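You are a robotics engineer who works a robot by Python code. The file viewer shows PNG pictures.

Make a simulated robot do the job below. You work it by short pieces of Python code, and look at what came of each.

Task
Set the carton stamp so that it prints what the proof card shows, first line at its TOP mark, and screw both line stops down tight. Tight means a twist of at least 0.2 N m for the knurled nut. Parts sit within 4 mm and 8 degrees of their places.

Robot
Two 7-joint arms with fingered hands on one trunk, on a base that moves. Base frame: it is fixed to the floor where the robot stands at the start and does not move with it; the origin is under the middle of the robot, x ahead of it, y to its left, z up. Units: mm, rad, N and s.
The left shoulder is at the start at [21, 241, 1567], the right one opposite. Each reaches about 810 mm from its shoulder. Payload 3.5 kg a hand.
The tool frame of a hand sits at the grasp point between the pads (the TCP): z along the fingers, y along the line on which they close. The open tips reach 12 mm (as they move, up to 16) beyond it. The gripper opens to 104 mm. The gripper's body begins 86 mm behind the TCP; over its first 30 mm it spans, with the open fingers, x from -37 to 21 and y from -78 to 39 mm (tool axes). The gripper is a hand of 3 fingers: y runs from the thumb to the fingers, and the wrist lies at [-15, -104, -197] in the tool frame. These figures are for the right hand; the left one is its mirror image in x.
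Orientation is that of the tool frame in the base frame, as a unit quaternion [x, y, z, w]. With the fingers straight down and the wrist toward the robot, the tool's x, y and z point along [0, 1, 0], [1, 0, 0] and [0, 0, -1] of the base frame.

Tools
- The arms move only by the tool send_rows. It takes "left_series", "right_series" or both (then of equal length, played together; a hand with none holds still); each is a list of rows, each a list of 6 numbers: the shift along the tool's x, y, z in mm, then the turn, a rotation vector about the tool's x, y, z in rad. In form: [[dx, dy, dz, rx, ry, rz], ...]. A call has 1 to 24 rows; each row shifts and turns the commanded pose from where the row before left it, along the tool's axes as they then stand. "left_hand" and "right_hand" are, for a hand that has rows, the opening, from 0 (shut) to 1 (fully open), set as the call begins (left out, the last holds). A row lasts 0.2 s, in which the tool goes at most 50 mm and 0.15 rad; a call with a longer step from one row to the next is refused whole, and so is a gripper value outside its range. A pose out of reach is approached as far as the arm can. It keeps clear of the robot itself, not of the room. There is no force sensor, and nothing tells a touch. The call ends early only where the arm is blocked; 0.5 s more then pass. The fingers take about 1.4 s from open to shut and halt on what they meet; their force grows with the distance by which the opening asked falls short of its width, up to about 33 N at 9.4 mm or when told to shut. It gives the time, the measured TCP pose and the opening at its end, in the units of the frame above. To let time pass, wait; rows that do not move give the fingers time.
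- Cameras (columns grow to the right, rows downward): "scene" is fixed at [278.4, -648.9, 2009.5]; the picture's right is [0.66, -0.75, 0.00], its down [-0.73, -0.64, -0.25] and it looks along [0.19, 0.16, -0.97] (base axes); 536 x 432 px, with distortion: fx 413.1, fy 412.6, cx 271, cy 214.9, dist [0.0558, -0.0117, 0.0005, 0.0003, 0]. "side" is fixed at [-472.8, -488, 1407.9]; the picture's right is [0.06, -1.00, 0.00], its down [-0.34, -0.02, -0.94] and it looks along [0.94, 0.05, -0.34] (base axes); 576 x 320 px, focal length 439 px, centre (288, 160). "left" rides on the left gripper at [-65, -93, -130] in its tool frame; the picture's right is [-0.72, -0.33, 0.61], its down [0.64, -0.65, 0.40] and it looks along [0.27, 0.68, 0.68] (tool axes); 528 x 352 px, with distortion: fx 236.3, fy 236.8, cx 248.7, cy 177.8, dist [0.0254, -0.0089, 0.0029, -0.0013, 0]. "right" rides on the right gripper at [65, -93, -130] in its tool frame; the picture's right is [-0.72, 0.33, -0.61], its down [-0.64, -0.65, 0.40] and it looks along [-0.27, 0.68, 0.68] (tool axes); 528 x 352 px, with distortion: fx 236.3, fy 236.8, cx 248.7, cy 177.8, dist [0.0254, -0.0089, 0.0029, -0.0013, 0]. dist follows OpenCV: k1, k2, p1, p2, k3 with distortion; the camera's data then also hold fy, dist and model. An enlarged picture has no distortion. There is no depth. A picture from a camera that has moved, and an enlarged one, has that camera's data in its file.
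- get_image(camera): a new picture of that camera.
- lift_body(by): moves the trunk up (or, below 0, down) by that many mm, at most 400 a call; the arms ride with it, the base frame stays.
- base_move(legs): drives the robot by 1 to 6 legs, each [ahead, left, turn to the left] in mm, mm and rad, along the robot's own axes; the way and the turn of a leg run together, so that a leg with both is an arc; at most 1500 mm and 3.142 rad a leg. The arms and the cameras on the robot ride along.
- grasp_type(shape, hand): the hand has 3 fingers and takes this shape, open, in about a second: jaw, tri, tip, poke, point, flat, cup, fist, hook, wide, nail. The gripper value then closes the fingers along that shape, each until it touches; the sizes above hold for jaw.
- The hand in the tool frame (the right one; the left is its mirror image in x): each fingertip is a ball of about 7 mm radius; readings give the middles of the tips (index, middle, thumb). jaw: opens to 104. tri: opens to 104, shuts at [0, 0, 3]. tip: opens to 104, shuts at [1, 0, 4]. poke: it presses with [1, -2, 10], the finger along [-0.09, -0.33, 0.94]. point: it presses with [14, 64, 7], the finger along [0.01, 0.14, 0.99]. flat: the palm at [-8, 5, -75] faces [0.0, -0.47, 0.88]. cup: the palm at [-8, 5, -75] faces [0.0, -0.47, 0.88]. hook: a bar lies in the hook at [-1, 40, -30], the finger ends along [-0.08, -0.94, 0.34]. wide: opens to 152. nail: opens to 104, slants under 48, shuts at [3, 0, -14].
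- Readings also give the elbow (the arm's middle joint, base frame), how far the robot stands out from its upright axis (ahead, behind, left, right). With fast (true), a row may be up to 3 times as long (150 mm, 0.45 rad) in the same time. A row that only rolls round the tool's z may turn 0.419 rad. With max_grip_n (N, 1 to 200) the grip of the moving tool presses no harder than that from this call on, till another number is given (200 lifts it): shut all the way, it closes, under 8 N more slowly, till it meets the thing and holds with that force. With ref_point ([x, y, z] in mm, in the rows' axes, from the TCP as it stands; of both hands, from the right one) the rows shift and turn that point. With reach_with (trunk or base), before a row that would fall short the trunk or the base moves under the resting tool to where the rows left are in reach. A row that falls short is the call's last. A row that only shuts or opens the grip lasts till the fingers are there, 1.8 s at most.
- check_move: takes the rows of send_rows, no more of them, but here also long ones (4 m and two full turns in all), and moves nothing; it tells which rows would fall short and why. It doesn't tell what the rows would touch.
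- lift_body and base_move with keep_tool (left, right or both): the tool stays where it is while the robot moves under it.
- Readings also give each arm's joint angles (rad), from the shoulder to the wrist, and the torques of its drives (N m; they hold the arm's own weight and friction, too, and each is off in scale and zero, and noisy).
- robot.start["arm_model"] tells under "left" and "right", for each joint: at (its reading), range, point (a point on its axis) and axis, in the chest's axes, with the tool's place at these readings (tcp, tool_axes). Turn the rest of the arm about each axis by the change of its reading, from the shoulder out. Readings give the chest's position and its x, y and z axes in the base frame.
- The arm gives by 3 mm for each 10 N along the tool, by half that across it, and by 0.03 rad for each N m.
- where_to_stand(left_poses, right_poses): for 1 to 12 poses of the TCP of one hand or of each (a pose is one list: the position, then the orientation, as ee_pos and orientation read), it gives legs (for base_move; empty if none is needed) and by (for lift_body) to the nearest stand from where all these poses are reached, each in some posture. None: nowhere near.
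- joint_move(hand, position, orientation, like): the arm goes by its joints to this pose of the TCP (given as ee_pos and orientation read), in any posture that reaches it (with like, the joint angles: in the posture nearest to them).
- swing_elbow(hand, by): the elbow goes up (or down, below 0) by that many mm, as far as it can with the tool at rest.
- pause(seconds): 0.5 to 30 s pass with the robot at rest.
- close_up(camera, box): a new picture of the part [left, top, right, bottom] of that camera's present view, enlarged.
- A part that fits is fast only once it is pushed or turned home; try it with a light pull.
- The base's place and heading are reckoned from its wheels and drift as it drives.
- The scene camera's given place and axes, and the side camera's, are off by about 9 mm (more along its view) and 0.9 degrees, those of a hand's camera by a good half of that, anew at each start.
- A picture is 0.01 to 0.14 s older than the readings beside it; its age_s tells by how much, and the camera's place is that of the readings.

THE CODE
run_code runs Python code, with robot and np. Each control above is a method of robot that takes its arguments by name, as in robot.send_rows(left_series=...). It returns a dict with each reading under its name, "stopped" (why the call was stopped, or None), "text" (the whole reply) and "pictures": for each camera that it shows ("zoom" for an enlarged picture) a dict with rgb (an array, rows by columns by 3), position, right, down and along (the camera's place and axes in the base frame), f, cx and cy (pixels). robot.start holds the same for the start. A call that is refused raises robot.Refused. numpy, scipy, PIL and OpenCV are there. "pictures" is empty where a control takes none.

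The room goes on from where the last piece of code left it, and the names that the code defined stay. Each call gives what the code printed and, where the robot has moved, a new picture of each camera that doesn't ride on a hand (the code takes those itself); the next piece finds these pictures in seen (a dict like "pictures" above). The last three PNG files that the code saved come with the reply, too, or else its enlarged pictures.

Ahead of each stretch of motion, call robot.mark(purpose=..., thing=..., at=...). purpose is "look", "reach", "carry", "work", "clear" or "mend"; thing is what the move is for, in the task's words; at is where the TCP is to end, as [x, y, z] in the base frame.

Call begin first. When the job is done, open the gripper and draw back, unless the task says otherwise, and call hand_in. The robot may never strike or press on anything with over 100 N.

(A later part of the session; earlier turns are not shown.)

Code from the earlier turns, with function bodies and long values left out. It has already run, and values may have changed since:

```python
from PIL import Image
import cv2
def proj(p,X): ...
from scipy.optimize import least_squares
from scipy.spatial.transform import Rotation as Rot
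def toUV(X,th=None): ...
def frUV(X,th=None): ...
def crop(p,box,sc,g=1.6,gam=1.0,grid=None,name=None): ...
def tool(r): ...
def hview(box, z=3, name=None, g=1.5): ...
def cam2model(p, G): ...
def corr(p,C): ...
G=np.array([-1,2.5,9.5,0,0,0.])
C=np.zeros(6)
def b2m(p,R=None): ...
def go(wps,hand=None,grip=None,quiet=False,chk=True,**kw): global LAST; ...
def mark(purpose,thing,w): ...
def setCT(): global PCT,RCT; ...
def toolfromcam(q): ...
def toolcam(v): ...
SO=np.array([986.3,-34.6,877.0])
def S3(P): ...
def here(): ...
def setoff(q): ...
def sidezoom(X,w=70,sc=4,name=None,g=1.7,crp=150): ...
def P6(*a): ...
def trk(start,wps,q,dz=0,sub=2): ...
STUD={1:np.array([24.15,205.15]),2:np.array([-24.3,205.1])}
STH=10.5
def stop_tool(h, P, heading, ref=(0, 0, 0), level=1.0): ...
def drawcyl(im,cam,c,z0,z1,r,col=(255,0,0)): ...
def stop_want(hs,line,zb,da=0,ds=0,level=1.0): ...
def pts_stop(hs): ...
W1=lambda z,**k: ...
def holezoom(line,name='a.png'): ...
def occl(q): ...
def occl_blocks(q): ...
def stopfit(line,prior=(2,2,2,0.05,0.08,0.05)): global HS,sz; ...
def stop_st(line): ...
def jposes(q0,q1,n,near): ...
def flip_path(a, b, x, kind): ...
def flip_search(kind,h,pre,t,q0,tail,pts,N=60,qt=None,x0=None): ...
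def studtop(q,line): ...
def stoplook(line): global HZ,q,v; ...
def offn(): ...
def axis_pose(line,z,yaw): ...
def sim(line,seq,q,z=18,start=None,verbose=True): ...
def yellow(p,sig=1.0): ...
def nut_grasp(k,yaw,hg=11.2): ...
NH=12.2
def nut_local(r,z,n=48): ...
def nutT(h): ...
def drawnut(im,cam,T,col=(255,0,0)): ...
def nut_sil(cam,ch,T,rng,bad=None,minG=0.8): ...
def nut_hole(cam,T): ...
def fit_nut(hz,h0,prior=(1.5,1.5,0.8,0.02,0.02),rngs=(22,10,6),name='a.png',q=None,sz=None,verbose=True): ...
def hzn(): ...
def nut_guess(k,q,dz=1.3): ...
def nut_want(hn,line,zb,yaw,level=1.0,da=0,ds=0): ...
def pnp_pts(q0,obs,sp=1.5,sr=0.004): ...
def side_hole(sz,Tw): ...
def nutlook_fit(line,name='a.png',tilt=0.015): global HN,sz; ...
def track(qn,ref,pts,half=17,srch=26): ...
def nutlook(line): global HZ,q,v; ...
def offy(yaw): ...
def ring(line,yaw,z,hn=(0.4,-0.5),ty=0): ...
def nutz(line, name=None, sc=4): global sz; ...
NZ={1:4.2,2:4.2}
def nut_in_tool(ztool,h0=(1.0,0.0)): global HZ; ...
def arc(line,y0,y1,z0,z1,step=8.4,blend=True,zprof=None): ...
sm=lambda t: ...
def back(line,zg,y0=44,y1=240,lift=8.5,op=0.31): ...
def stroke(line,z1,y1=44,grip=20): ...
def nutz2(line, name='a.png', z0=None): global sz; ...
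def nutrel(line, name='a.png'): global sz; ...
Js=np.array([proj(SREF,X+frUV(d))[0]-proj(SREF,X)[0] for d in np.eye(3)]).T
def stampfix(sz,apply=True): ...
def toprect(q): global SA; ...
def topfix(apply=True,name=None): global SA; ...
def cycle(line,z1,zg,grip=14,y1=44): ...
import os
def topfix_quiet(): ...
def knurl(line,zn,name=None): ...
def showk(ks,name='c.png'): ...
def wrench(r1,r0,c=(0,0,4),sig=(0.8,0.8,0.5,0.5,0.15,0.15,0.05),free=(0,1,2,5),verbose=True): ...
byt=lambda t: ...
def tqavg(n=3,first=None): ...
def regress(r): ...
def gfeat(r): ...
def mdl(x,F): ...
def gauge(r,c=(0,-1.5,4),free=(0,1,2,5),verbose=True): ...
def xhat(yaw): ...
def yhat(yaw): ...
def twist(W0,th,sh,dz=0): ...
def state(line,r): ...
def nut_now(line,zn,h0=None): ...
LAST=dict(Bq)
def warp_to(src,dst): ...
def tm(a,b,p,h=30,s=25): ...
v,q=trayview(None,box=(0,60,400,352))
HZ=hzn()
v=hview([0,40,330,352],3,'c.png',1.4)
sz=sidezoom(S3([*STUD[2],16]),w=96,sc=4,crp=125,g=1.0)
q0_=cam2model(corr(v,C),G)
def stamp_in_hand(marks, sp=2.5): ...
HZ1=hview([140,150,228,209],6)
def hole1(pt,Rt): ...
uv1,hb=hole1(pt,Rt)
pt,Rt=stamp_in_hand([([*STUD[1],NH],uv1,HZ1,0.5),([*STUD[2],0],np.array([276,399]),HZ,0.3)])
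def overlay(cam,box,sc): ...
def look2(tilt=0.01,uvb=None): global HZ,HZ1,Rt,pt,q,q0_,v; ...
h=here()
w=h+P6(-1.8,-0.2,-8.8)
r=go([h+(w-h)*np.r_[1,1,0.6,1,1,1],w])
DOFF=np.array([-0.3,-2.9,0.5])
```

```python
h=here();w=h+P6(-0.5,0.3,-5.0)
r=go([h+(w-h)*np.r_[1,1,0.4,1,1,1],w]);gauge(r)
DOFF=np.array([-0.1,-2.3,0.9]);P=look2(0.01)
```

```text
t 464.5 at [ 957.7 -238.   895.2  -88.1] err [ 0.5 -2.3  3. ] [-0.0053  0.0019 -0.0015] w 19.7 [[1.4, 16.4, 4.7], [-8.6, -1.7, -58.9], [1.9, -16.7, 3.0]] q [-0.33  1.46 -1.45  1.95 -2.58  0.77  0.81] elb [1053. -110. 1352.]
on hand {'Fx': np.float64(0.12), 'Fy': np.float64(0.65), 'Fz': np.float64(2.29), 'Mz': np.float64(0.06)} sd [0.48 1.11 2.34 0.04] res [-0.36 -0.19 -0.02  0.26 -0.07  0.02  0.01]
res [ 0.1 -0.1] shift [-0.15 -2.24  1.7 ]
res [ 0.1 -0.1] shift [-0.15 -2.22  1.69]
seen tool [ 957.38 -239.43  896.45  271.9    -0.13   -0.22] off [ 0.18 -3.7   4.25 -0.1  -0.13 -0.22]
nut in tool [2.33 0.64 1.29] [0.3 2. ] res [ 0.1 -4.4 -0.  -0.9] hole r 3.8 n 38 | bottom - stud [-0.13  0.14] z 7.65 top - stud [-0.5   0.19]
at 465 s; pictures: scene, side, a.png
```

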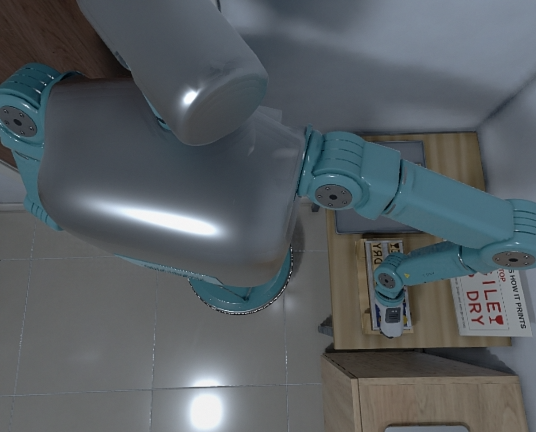

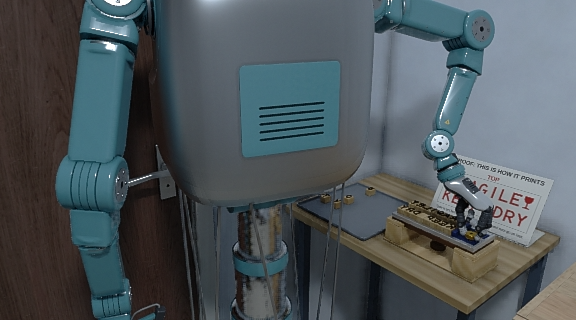

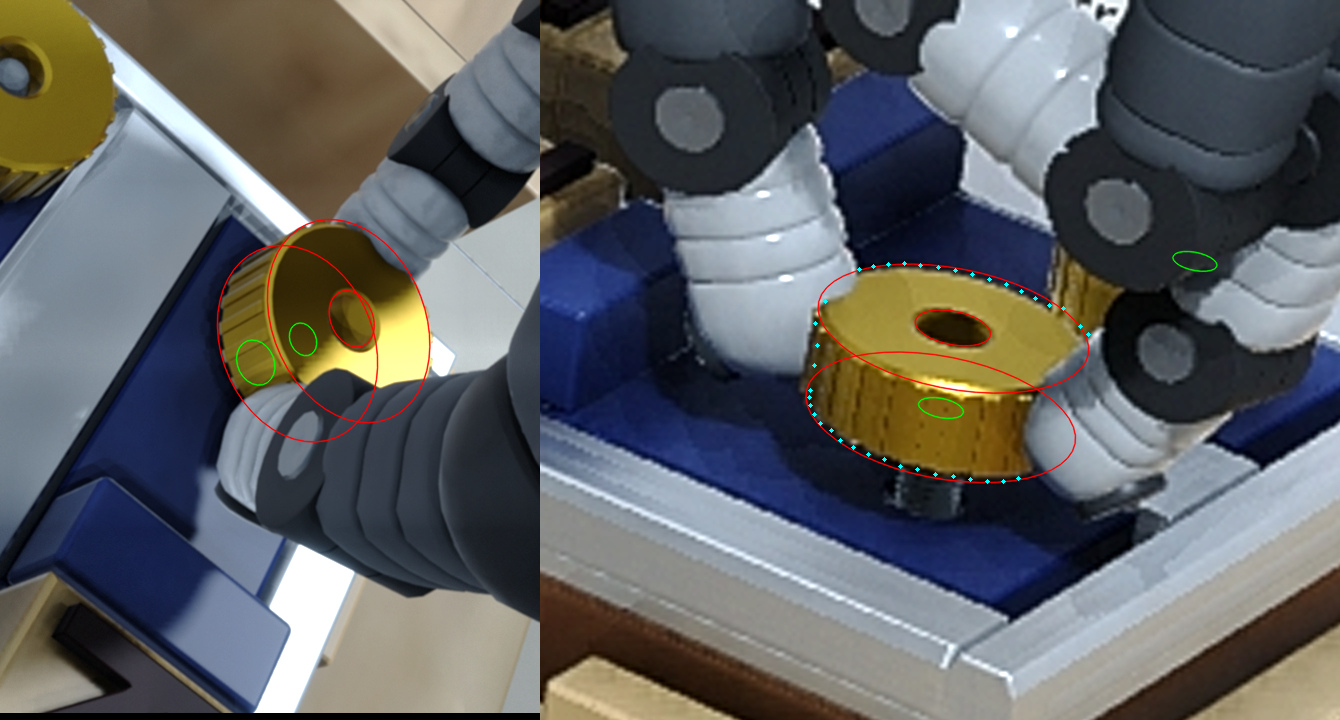

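```python
h=here();w=h+P6(0.1,0.1,-4.3)
r=go([h+(w-h)*0.55,w]);gauge(r)
P=look2(0.01);print(nutz(2))
print(here(),ring(2,272,888,hn=(2.0,-0.3)))
for ln in (1,2):
    qq=np.array(r['right_joint angles']) if ln==2 else np.array([-0.33,1.55,-1.45,1.88,-2.45,0.65,0.67]);ws=[ring(ln,y,890) for y in np.arange(272,180,-4.)]
    Q,E,Wr,er=trk(ws[0],ws[1:],qq);print(ln,np.c_[[w_[3] for w_ in ws[1:]],Q[:,4:]].round(2)[::2].T)
```

```text
t 465.2 at [ 958.2 -237.4  892.1  -88.1] err [ 0.9 -1.7  4.2] [-0.0045  0.0001 -0.0015] w 19.5 [[0.9, 15.2, 4.5], [-8.6, -1.7, -58.9], [0.7, -17.9, 3.0]] q [-0.33  1.45 -1.45  1.93 -2.57  0.77  0.8 ] elb [1052. -108. 1348.]
on hand {'Fx': np.float64(0.55), 'Fy': np.float64(-1.52), 'Fz': np.float64(-2.66), 'Mz': np.float64(0.07)} sd [0.48 1.11 2.34 0.04] res [-0.57  0.28  0.04  0.06 -0.05 -0.05  0.01]
res [ 0.  -0.1] shift [ 0.32 -1.43  1.08]
res [ 0.  -0.1] shift [ 0.32 -1.49  1.12]
seen tool [ 957.64 -240.8   892.25  271.73   -0.18   -0.14] off [ 0.34 -5.17  4.35 -0.27 -0.18 -0.14]
nut in tool [ 2.89 -0.85 -0.21] [-0.3  2.1] res [ 0.1 -3.  -0.2 -0.1] hole r 3.8 n 39 | bottom - stud [0.71 0.13] z 4.96 top - stud [0.29 0.05]
nut z 5.00 side offset px 2.0 hole r 3.8
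4.998309923513921
[ 957.29644389 -235.62818313  887.9         272.            0.            0.        ] [ 957.12800283 -235.57736888  888.          272.            0.            0.        ]
1 [[268.   260.   252.   244.   236.   228.   220.   212.   204.   196.   188.  ]
 [ -2.33  -2.13  -1.89  -1.63  -1.34  -1.04  -0.77  -0.54  -0.34  -0.17  -0.02]
 [  0.62   0.56   0.51   0.47   0.46   0.47   0.5    0.55   0.61   0.69   0.76]
 [  0.59   0.52   0.4    0.26   0.08  -0.09  -0.24  -0.36  -0.44  -0.48  -0.51]]
2 [[268.   260.   252.   244.   236.   228.   220.   212.   204.   196.   188.  ]
 [ -2.51  -2.36  -2.18  -1.97  -1.7   -1.37  -1.    -0.66  -0.38  -0.15   0.03]
 [  0.73   0.64   0.55   0.47   0.41   0.37   0.36   0.39   0.44   0.51   0.59]
 [  0.8    0.78   0.73   0.63   0.47   0.26   0.01  -0.22  -0.39  -0.5   -0.57]]
at 465 s; pictures: scene, side, a.png
```

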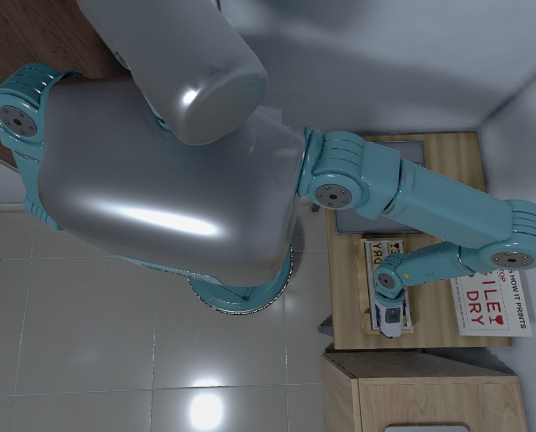

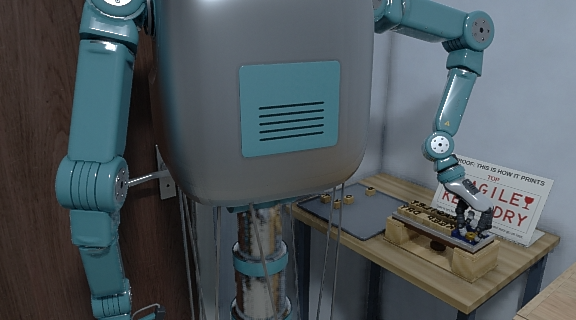

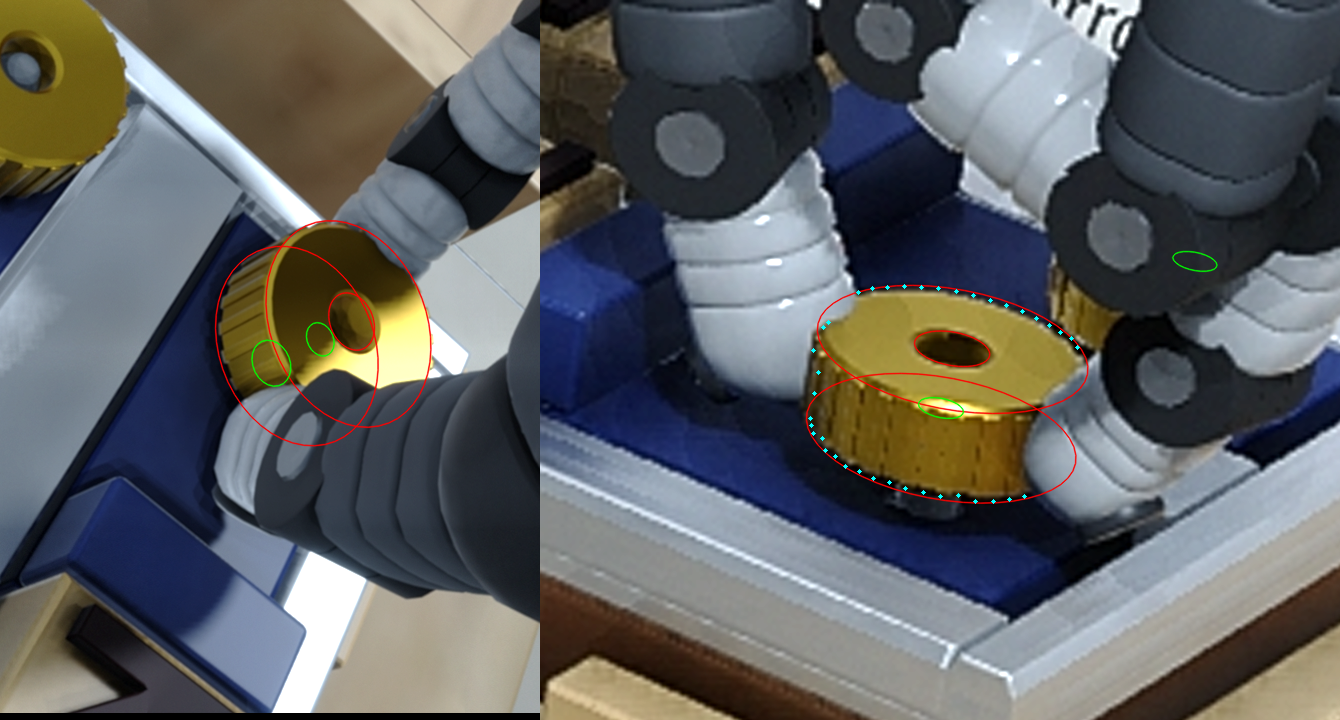

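```python
HNR=[2.0,-0.5]
def yaws(y0,y1,fine=6.3,coarse=8.5):
    g=np.linspace(y0,y1,400);d=1/np.interp(g,[190,210,238,258],[coarse,fine,fine,coarse]);L=np.r_[0,np.cumsum(0.5*(d[1:]+d[:-1])*abs(g[1]-g[0]))];n=int(np.ceil(L[-1]-1e-6))
    return np.interp(L[-1]*np.arange(1,n+1)/n,L,g)
def arc2(line,y1,z1,hn=None):
    hn=HNR if hn is None else hn;h=here();y0=h[3];d=h-ring(line,y0,h[2],hn);d[3]=0
    return [ring(line,y,h[2]+(z1-h[2])*(y-y0)/(y1-y0),hn)+d*max(0,1-(i+1)/5) for i,y in enumerate(yaws(y0,y1))]
ws=arc2(2,140,888.4);print(len(ws));mark('work','knurled nut',ring(2,44,889,HNR))
r=go(ws);gauge(r);NZ[2]=4.6;print(nutz(2));nutrel(2);K=[knurl(2,NZ[2])]
```

```text
18
t 469.2 at [ 959.9 -237.6  890.3  139.9] err [ 1.2 -2.   1.9] [ 0.0028  0.0002 -0.001 ] w 19.0 [[0.9, 15.2, 4.5], [-8.6, -1.7, -58.9], [-0.5, -18.5, 3.2]] q [-0.76  1.33 -1.3   1.25  0.74  1.03 -0.51] elb [1035. -153. 1333.]
on hand {'Fx': np.float64(-3.17), 'Fy': np.float64(1.28), 'Fz': np.float64(-2.76), 'Mz': np.float64(-0.03)} sd [0.43 0.59 1.22 0.04] res [ 0.82  0.59 -0.04 -0.2  -0.09 -0.04  0.02]
nut z 4.25 side offset px 3.1 hole r 3.9
4.245093818461683
nut in tool [ 2.1  -1.9  -1.57] score 3.39
at 469 s; pictures: scene, side, a.png, b.png
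```

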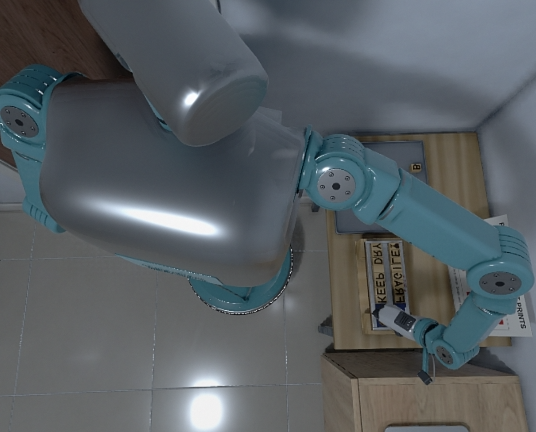

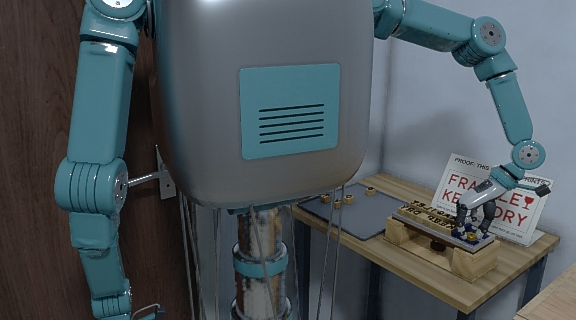

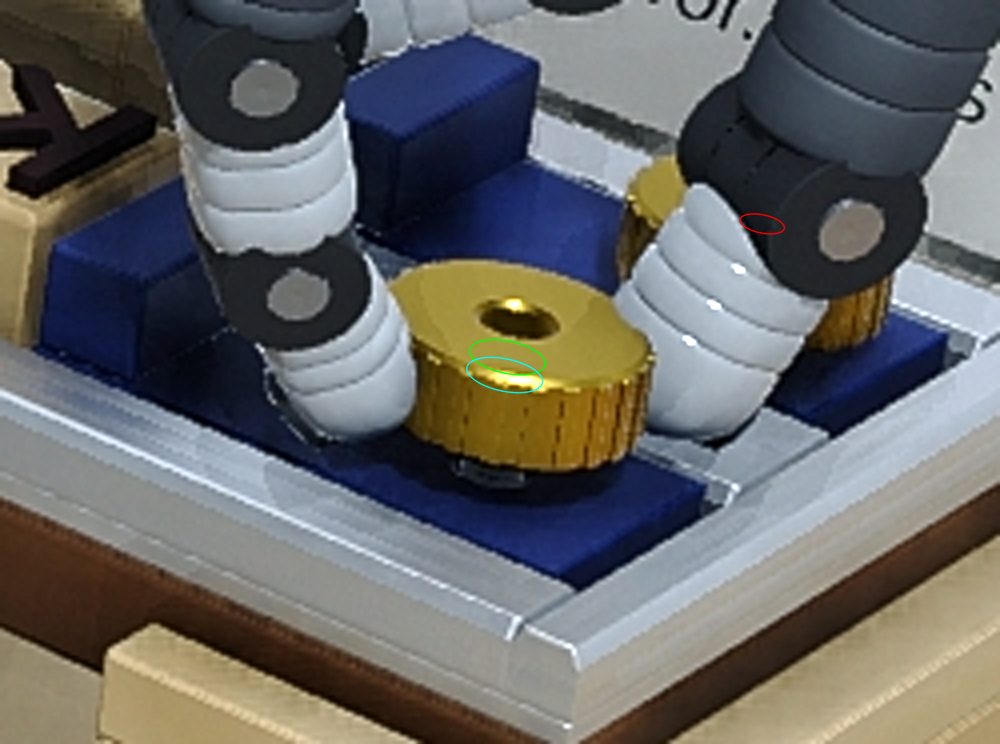

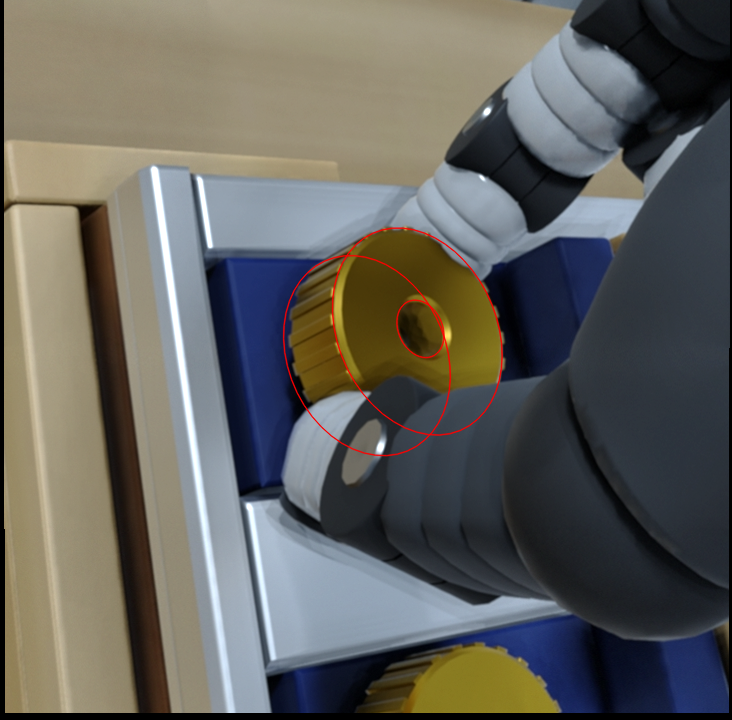

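```python
r=go(arc2(2,44,888.9,hn=(2.5,-1.0)));gauge(r)
topfix(False);os.remove('/tmp/t.png')
def back2(line,zg,y1=240,lift=9,op=0.30,hn=(0.4,-0.8)):
    h=here();y0=h[3];z0=h[2];n=23;ws=[h];d=h-ring(line,y0,z0,hn);d[3]=0
    for i in range(1,n+1):
        y=y0+(y1-y0)*i/n
        z=z0+lift*sm(i/2.6) if y<185 else (z0+lift)+(zg-z0-lift)*sm((y-185)/(y1-3-185))
        ws.append(ring(line,y,z,hn)+d*max(0,1-i/4))
    return ws
ws=back2(2,888.6);mark('work','knurled nut',ws[-1]);r=go(ws,hand=0.30);gauge(r)
NZ[2]=3.9;print(nutz(2));nutrel(2);h=nut_now(2,NZ[2])
```

```text
t 472.0 at [ 961.8 -239.9  890.7   43.7] err [ 0.5 -3.   1.8] [-0.0061  0.0079 -0.0045] w 19.6 [[0.9, 15.2, 4.5], [-8.6, -1.7, -58.9], [1.9, -18.7, 2.6]] q [-0.9   1.17 -1.28  1.52  1.88  1.33 -0.  ] elb [1004. -190. 1314.]
on hand {'Fx': np.float64(0.04), 'Fy': np.float64(1.34), 'Fz': np.float64(-1.71), 'Mz': np.float64(0.04)} sd [0.4  0.52 1.17 0.04] res [ 0.3  -0.11 -0.31  0.1   0.02  0.02 -0.  ]
n 13 da,ds at origin [0.47 0.58] rot deg -0.48 at studs da -1.24 ds 0.58 rms 0.24
t 478.2 at [ 958.7 -239.7  887.8 -120. ] err [ 0.8 -3.2 -0.8] [-0.0029  0.0056 -0.0005] w 31.3 [[-0.2, 22.6, 3.8], [-7.7, -4.3, -46.8], [0.2, -23.9, 3.1]] q [-0.25  1.51 -1.51  1.79 -1.82  0.43  0.55] elb [1060. -104. 1363.]
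on hand {'Fx': np.float64(-0.16), 'Fy': np.float64(-0.19), 'Fz': np.float64(-0.08), 'Mz': np.float64(-0.0)} sd [0.7  0.93 2.19 0.04] res [ 0.34  0.08 -0.36 -0.22  0.05 -0.02 -0.01]
nut z 4.31 side offset px 11.8 hole r 4.9
4.307878500820731
nut in tool [ 2.8  -2.5  -3.37] score 3.03
at 478 s; pictures: scene, side, a.png, b.png
```

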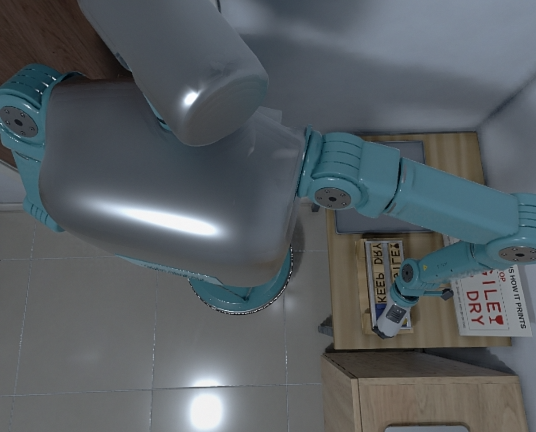

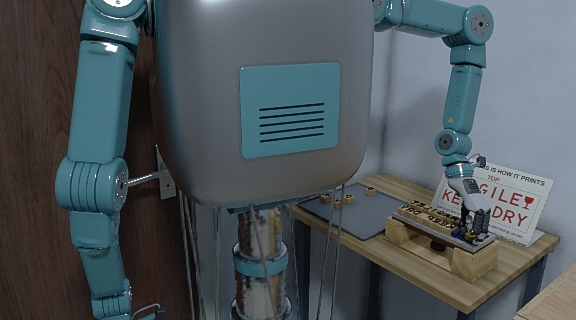

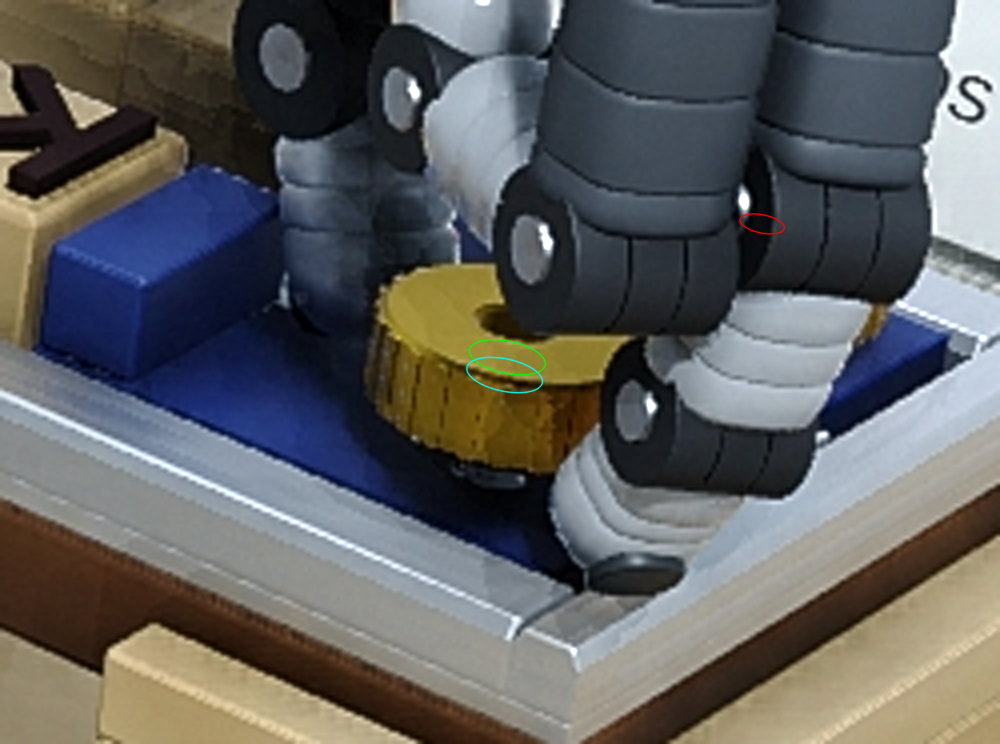

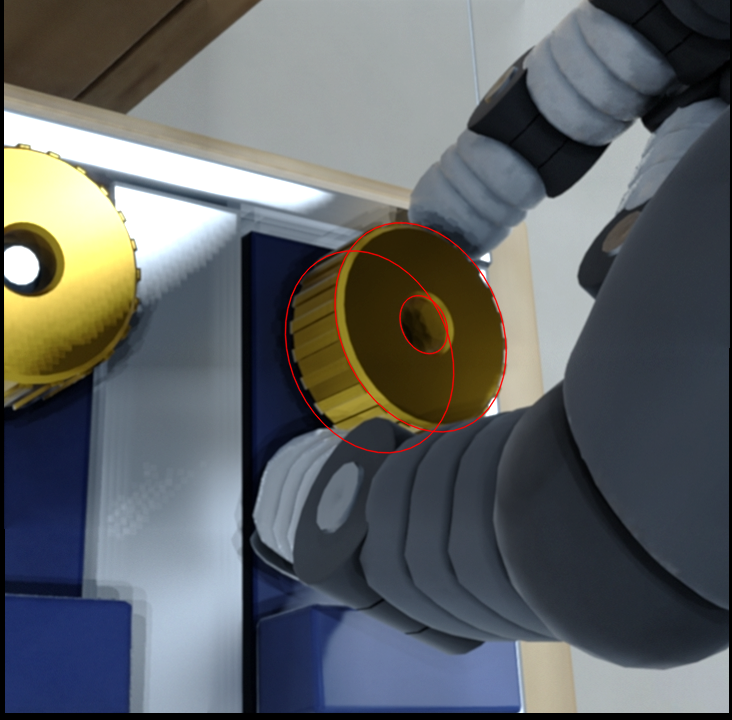

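```python
def stroke2(line,hnut,z1,grip=14,zmin=889.6,y1=44):
    h=here();zr=b2m(*tool(LAST))[2];dx=np.clip(hnut[0]-0.8,-2,2)*0.7;dz=max(0,zmin-zr)
    pre=[h]
    if abs(dx)>0.9 or dz>0.8: h=h+P6(dx*xhat(h[3]),dz);pre=[h,h]
    else: dx=0
    hn=(hnut[0]-dx,-1.2);n=24-len(pre);y1=max(y1,h[3]-n*8.53);d=h-ring(line,h[3],h[2],hn);d[3]=0
    ws=pre+[ring(line,h[3]+(y1-h[3])*i/n,h[2]+(z1-h[2])*min(1,i/10),hn)+d*max(0,1-i/6) for i in range(1,n+1)]
    mark('work','knurled nut',ws[-1]);r=go(ws,hand=0,grip=grip);gauge(r);return h[3]-y1
def topshift():
    # stamp shift from the second nut's neighbour and the frame, seen from the side
    s_=sidezoom(S3([*STUD[2],10]),w=96,sc=4,crp=125,g=1.0);w=warp_to(s_,SR2);b=np.asarray(SR2['rgb'])
    ms=[tm(b,w,p) for p in ((575,660),(520,630),(940,340),(135,290))];ok=np.array([m[:2] for m in ms if m[2]>0.9],float)
    d=np.median(ok,0);x=np.linalg.lstsq(np.r_[Js[:,:2],[[2,0]]],np.r_[d,0],rcond=None)[0];SO[:2]=SO2[:2]+x;print('stamp px',d,len(ok),'shift',x.round(2))
SR2=sz;SO2=SO.copy();TURN=228
def cycle2(hnut,z1,zg,y1=240):
    global TURN
    d=stroke2(2,hnut,z1);TURN+=d;NZ[2]-=d/360;topshift()
    ws=back2(2,zg,y1=y1);mark('work','knurled nut',ws[-1]);r=go(ws,hand=0.30)
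    topshift();print('turned',TURN,'expected z %.2f'%NZ[2]);nutz(2);nutrel(2);return nut_now(2,NZ[2])
hnut=cycle2(np.array([2.2,-1.6]),889.3,889.8)
```

```text
t 483.4 at [ 960.1 -237.8  888.7   51.9] err [-0.3 -2.1 -0.6] [-0.0065  0.0055 -0.0072] w 20.1 [[0.5, 14.8, 3.5], [-8.3, -2.4, -58.8], [1.4, -18.5, 2.9]] q [-0.9   1.17 -1.3   1.47  1.78  1.32 -0.05] elb [1002. -188. 1318.]
on hand {'Fx': np.float64(1.05), 'Fy': np.float64(-0.97), 'Fz': np.float64(0.34), 'Mz': np.float64(-0.05)} sd [0.4  0.51 1.15 0.04] res [ 0.24 -0.29 -0.26  0.15  0.02  0.03 -0.  ]
stamp px [3. 0.] 3 shift [ 0.2 -0.2]
t 489.7 at [ 957.8 -238.7  890.3 -120. ] err [-0.4 -2.   0.5] [-0.0052  0.0073 -0.0005] w 32.5 [[-0.3, 22.1, 3.7], [-8.3, -3.5, -46.9], [0.5, -23.3, 3.0]] q [-0.27  1.51 -1.49  1.79 -1.81  0.44  0.53] elb [1060. -104. 1361.]
stamp px [3. 0.] 4 shift [ 0.2 -0.2]
turned 415.65999999999997 expected z 3.38
nut z 3.84 side offset px 7.8 hole r 4.6
nut in tool [ 2.   -0.8  -0.35] score 3.12
at 490 s; pictures: scene, side, a.png, b.png
```

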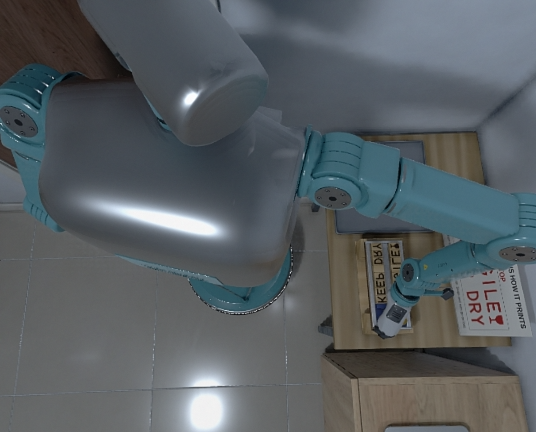

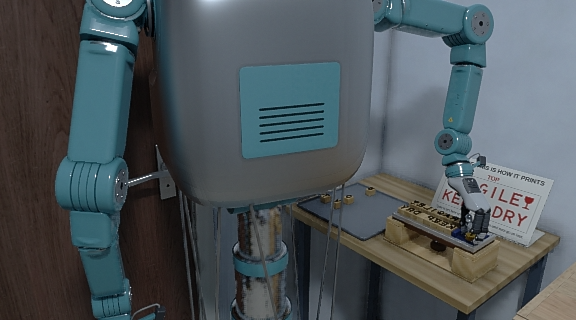

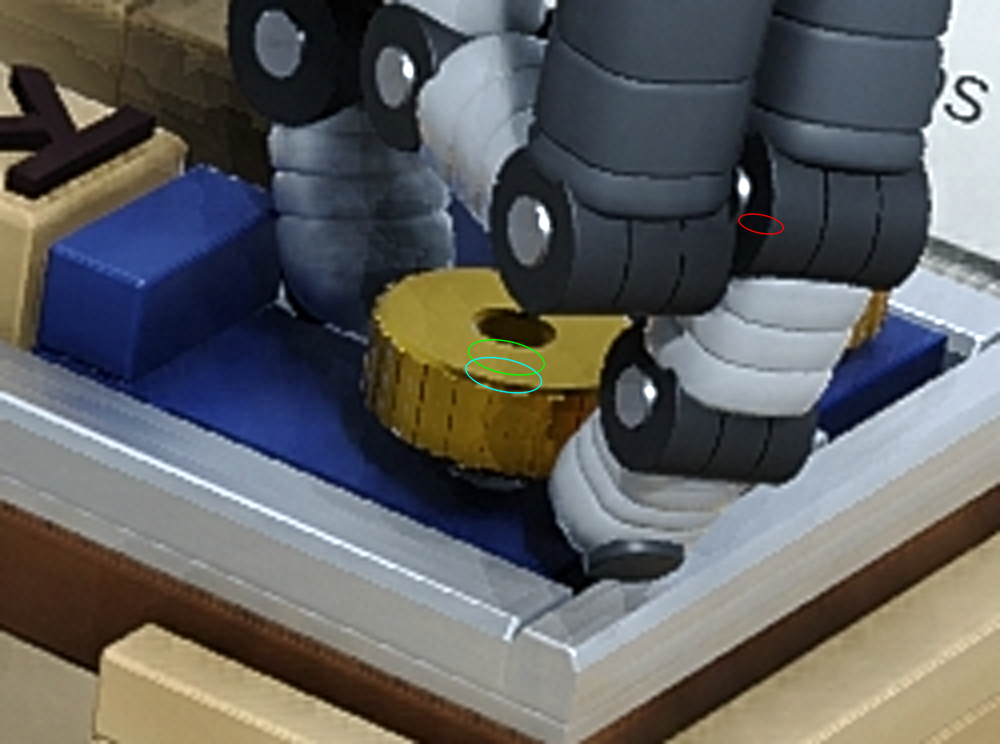

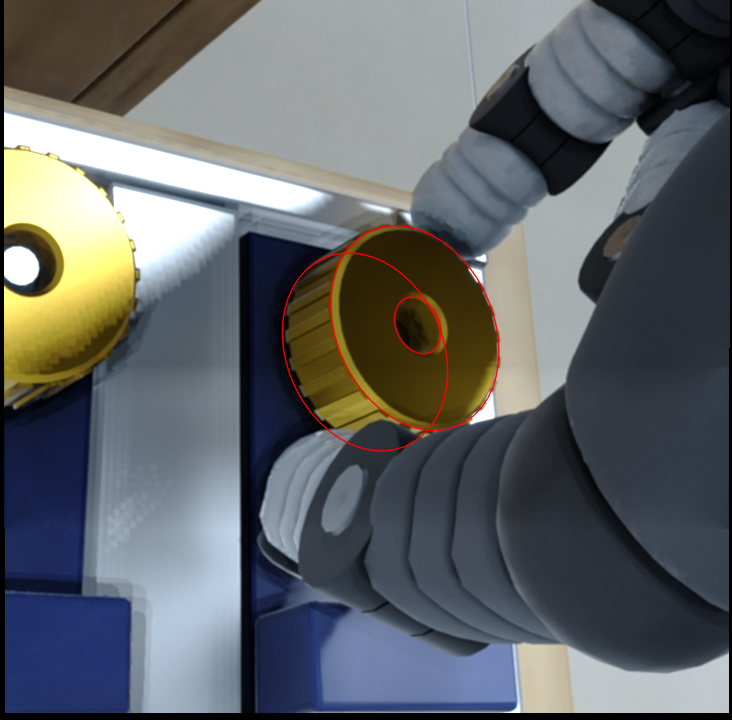

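```python
def stroke2(line,hnut,z1,grip=14,y1=44):
    h=here();hn=(min(max(hnut[0],0),2.2),-1.2);n=23;y1=max(y1,h[3]-n*8.53);d=h-ring(line,h[3],h[2],hn);d[3]=0
    ws=[h]+[ring(line,h[3]+(y1-h[3])*i/n,h[2]+(z1-h[2])*min(1,i/10),hn)+d*max(0,1-i/8) for i in range(1,n+1)]
    mark('work','knurled nut',ws[-1]);r=go(ws,hand=0,grip=grip);x=gauge(r);assert np.hypot(x[0],x[1])<8 and abs(r['right_fingertips'][2][0])<6,'look'
    return h[3]-y1
def cycle2(hnut,z1,zg,y1=240):
    global TURN
    d=stroke2(2,hnut,z1);TURN+=d;NZ[2]-=d/360;topshift()
    ws=back2(2,zg,y1=y1,hn=(-0.6,-0.8));mark('work','knurled nut',ws[-1]);r=go(ws,hand=0.30)
    topshift();print('turned',TURN,'expected z %.2f'%NZ[2]);nutz(2);nutrel(2);return nut_now(2,NZ[2])
hnut=cycle2(hnut,889.5,889.5)
if abs(hnut[0]-0.8)<2.3: hnut=cycle2(hnut,889.5,889.3)
```

```text
t 495.5 at [ 962.3 -239.3  890.1   44.1] err [ 1.  -2.6  0.6] [-0.0041  0.0059  0.0011] w 21.6 [[0.2, 15.8, 3.2], [-7.6, -2.2, -59.5], [0.1, -19.5, 2.8]] q [-0.92  1.16 -1.26  1.52  1.87  1.33 -0.  ] elb [1000. -193. 1315.]
on hand {'Fx': np.float64(0.44), 'Fy': np.float64(1.16), 'Fz': np.float64(2.91), 'Mz': np.float64(0.01)} sd [0.4  0.52 1.16 0.04] res [ 0.1  -0.63 -0.12 -0.29  0.    0.04 -0.  ]
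stamp px [7. 0.] 3 shift [ 0.47 -0.47]
t 501.8 at [ 960.4 -238.2  889.8 -120.4] err [ 1.1 -0.8  0.3] [-0.0052  0.0073 -0.0062] w 31.2 [[-0.2, 23.4, 4.7], [-8.9, -3.6, -46.1], [-0.3, -23.2, 2.5]] q [-0.28  1.52 -1.48  1.79 -1.79  0.44  0.52] elb [1060. -103. 1366.]
stamp px [ 6. -1.] 3 shift [ 0.56 -0.31]
turned 611.66 expected z 2.83
nut z 2.79 side offset px 6.3 hole r 3.9
nut in tool [ 1.65 -1.4  -0.31] score 3.12
t 507.6 at [ 962.1 -237.6  890.7   43.7] err [ 0.7 -1.2  1.2] [-0.0001  0.004  -0.0045] w 20.2 [[1.2, 15.2, 4.4], [-8.5, -3.2, -58.3], [-1.3, -16.9, 2.6]] q [-0.89  1.16 -1.3   1.52  1.88  1.34 -0.  ] elb [1005. -191. 1317.]
on hand {'Fx': np.float64(2.25), 'Fy': np.float64(0.89), 'Fz': np.float64(2.58), 'Mz': np.float64(-0.06)} sd [0.4  0.52 1.16 0.04] res [ 0.07  0.34 -0.1  -0.04 -0.01 -0.02  0.  ]
stamp px [ 3. -4.] 3 shift [0.84 0.18]
t 513.7 at [ 960.5 -238.5  891.1 -120.4] err [ 0.9 -1.7  1.8] [-0.0026  0.0036 -0.0062] w 30.5 [[0.7, 22.9, 4.1], [-8.9, -3.5, -47.8], [-0.5, -23.3, 3.0]] q [-0.25  1.51 -1.52  1.79 -1.81  0.42  0.53] elb [1057. -103. 1365.]
stamp px [ 3. -4.] 4 shift [0.84 0.18]
turned 807.66 expected z 2.29
nut z 2.29 side offset px 4.2 hole r 3.8
nut in tool [ 0.3  -2.1   1.54] score 3.15
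at 514 s; pictures: scene, side, a.png, b.png
```

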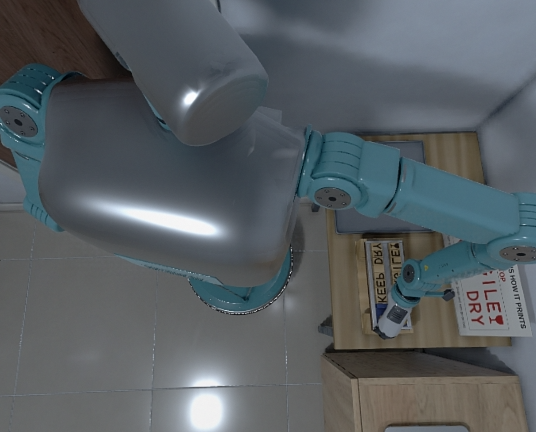

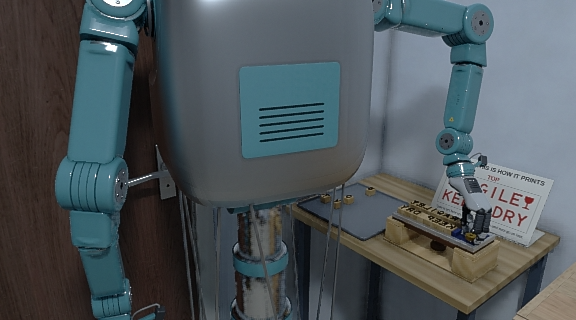

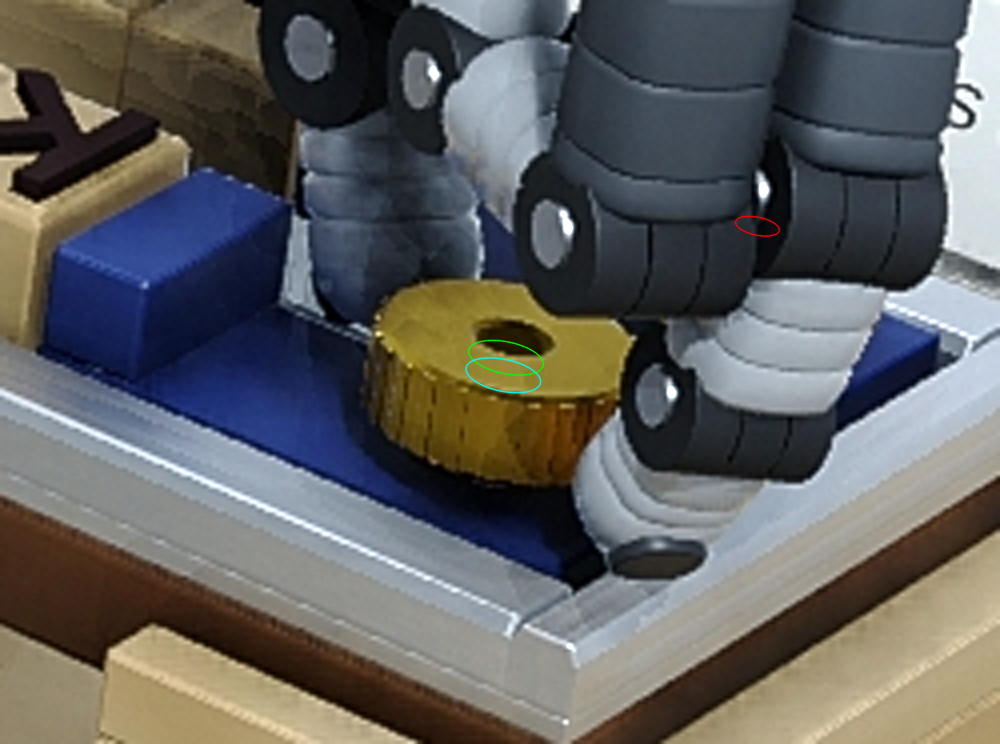

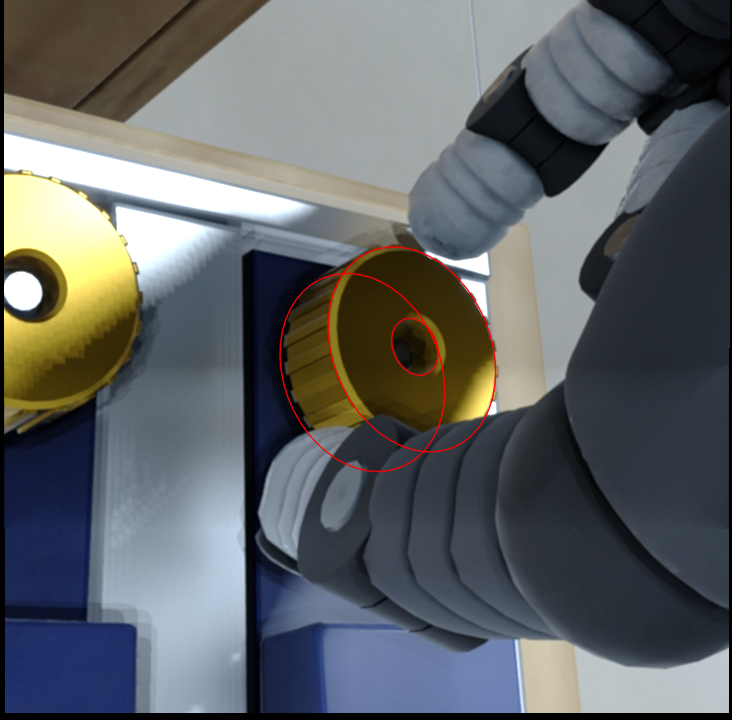

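```python
hnut=cycle2(hnut,889.4,889.0)
if abs(hnut[0]-0.8)<2.3: hnut=cycle2(hnut,889.4,888.8)
```

```text
t 519.7 at [ 960.5 -238.2  891.2   43.8] err [-0.2 -3.2  1.8] [-0.0001  0.008  -0.0031] w 18.5 [[0.3, 14.4, 3.9], [-7.9, -2.7, -59.3], [1.1, -17.8, 3.2]] q [-0.86  1.17 -1.34  1.52  1.9   1.35 -0.  ] elb [1002. -186. 1314.]
on hand {'Fx': np.float64(-0.77), 'Fy': np.float64(0.14), 'Fz': np.float64(3.53), 'Mz': np.float64(0.06)} sd [0.39 0.52 1.16 0.04] res [ 0.27 -0.2  -0.23  0.32  0.03  0.03 -0.  ]
stamp px [-1. -2.] 3 shift [0.26 0.26]
t 525.8 at [ 957.4 -240.5  890.9 -120.2] err [-1.6 -3.8  1.9] [-0.0032  0.0076 -0.0034] w 29.4 [[0.1, 21.4, 4.1], [-9.0, -3.7, -47.3], [-0.1, -23.6, 3.3]] q [-0.2   1.51 -1.56  1.79 -1.8   0.42  0.53] elb [1061. -100. 1366.]
stamp px [-1. -2.] 3 shift [0.26 0.26]
turned 1003.66 expected z 1.75
nut z 1.75 side offset px 5.2 hole r 3.9
nut in tool [ 0.5  -2.1   1.88] score 2.87
t 531.7 at [ 959.9 -237.9  889.7   43.7] err [-0.4 -2.8  0.3] [-0.0041  0.0059 -0.006 ] w 18.4 [[0.6, 15.5, 4.2], [-9.8, -3.7, -57.9], [1.4, -17.9, 2.6]] q [-0.91  1.16 -1.27  1.52  1.88  1.33 -0.01] elb [1001. -193. 1316.]
on hand {'Fx': np.float64(-1.0), 'Fy': np.float64(0.12), 'Fz': np.float64(1.74), 'Mz': np.float64(-0.06)} sd [0.4  0.52 1.17 0.04] res [ 0.33  0.53 -0.36  0.28  0.01 -0.02  0.  ]
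stamp px [-3.  1.] 3 shift [-0.36  0.11]
t 537.9 at [ 959.8 -239.1  888.5 -120.4] err [ 1.4 -2.2 -0.3] [-0.0052  0.0073 -0.0062] w 30.8 [[0.2, 23.2, 4.6], [-8.3, -3.6, -46.8], [0.1, -24.0, 2.4]] q [-0.26  1.51 -1.5   1.78 -1.81  0.43  0.53] elb [1059. -103. 1362.]
stamp px [-3.5  1. ] 4 shift [-0.39  0.14]
turned 1199.6599999999999 expected z 1.20
nut z 1.32 side offset px 8.5 hole r 4.2
nut in tool [ 0.25 -1.7   0.03] score 2.51
at 538 s; pictures: scene, side, a.png, b.png
```

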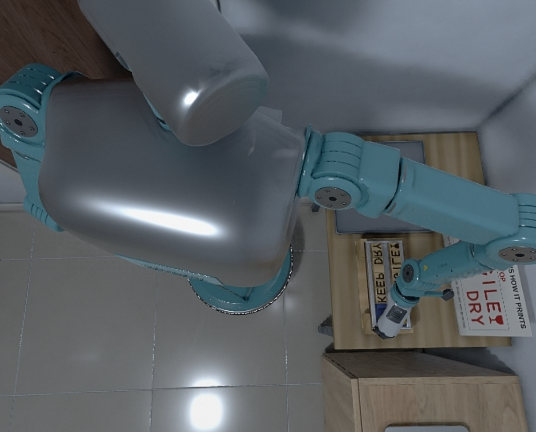

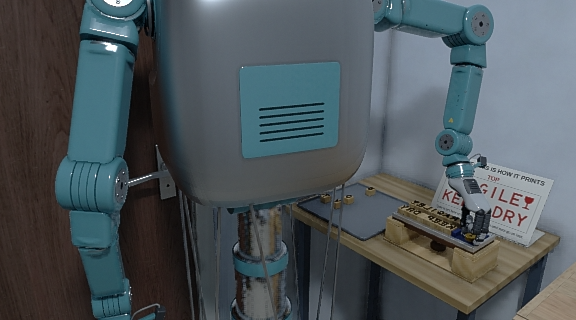

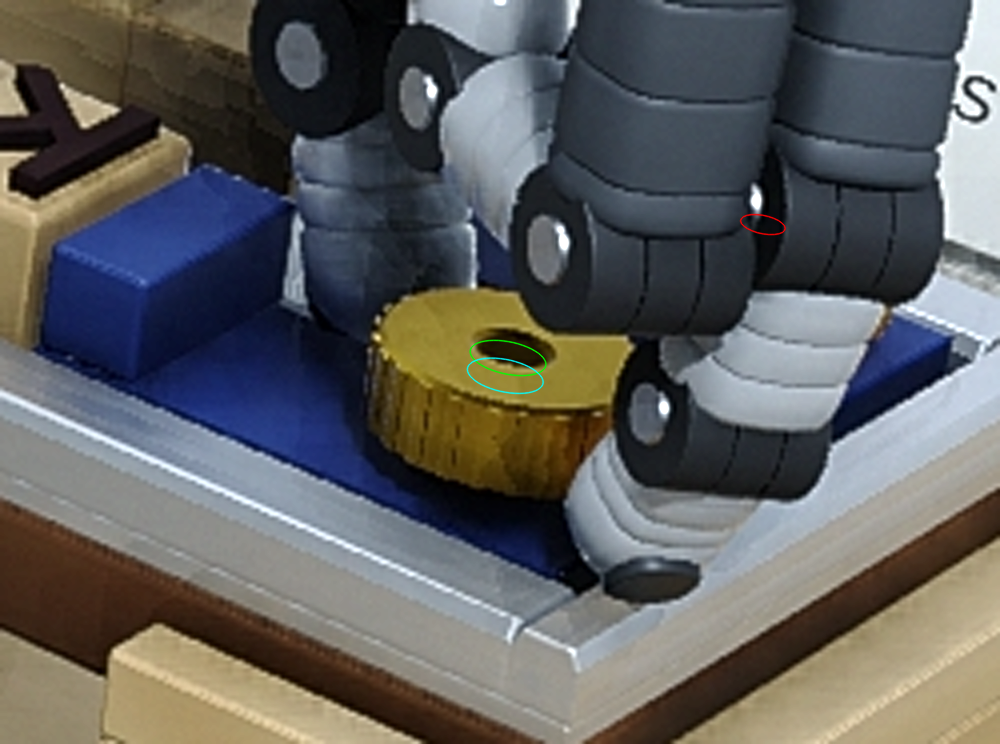

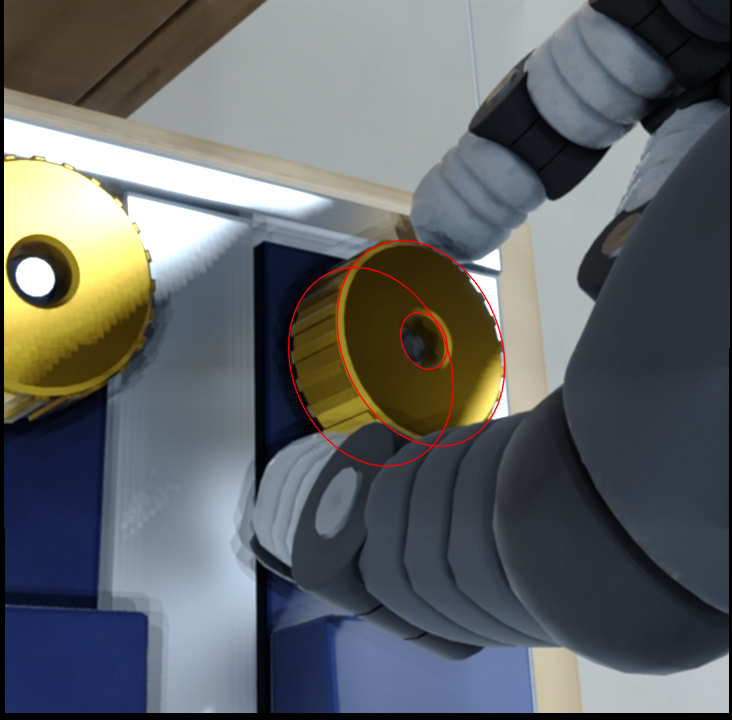

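```python
def light_stroke(line,hnut,z1,grip=6.5,y1=44):
    global K
    h=here();hn=(min(max(hnut[0],0),2.2),-1.2);n=23;d=h-ring(line,h[3],h[2],hn);d[3]=0
    ws=[ring(line,h[3]+(y1-h[3])*i/n,h[2]+(z1-h[2])*min(1,i/10),hn)+d*max(0,1-i/8) for i in range(1,n+1)]
    mark('work','knurled nut',ws[-1]);r=go([h,h],hand=0,grip=grip);K=[knurl(line,NZ[line])]
    r=go(ws);gauge(r);K.append(knurl(line,NZ[line]-0.5));showk(K);return h[3]-y1
d=light_stroke(2,hnut,889.2);TURN+=d;NZ[2]-=d/360;topshift();nutrel(2)
```

```text
t 539.5 at [ 959.6 -239.2  888.4 -120.4] err [ 1.1 -2.4 -0.4] [-0.0052  0.0073 -0.0062] w 18.4 [[0.9, 14.7, 3.4], [-7.8, -3.5, -53.2], [0.3, -19.6, 2.9]] q [-0.26  1.5  -1.5   1.78 -1.8   0.43  0.53] elb [1059. -103. 1362.]
nut in tool [ 0.3  -2.5  -0.07] score 2.68
t 545.1 at [ 960.2 -236.4  890.2   43.9] err [ 0.8 -1.4  1. ] [-0.0041  0.0059 -0.0017] w 16.4 [[-0.4, 15.1, 4.1], [-8.1, -2.5, -58.4], [1.0, -19.4, 2.7]] q [-0.92  1.17 -1.26  1.53  1.88  1.33 -0.02] elb [1001. -194. 1317.]
on hand {'Fx': np.float64(0.34), 'Fy': np.float64(0.25), 'Fz': np.float64(4.99), 'Mz': np.float64(-0.02)} sd [0.4  0.52 1.17 0.04] res [ 0.03 -0.09  0.05  0.53  0.03  0.02 -0.01]
nut in tool [ 0.8  -1.7   2.23] score 2.48
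stamp px [-3.  1.] 3 shift [-0.36  0.11]
at 545 s; pictures: scene, side, b.png, c.png, a.png
```

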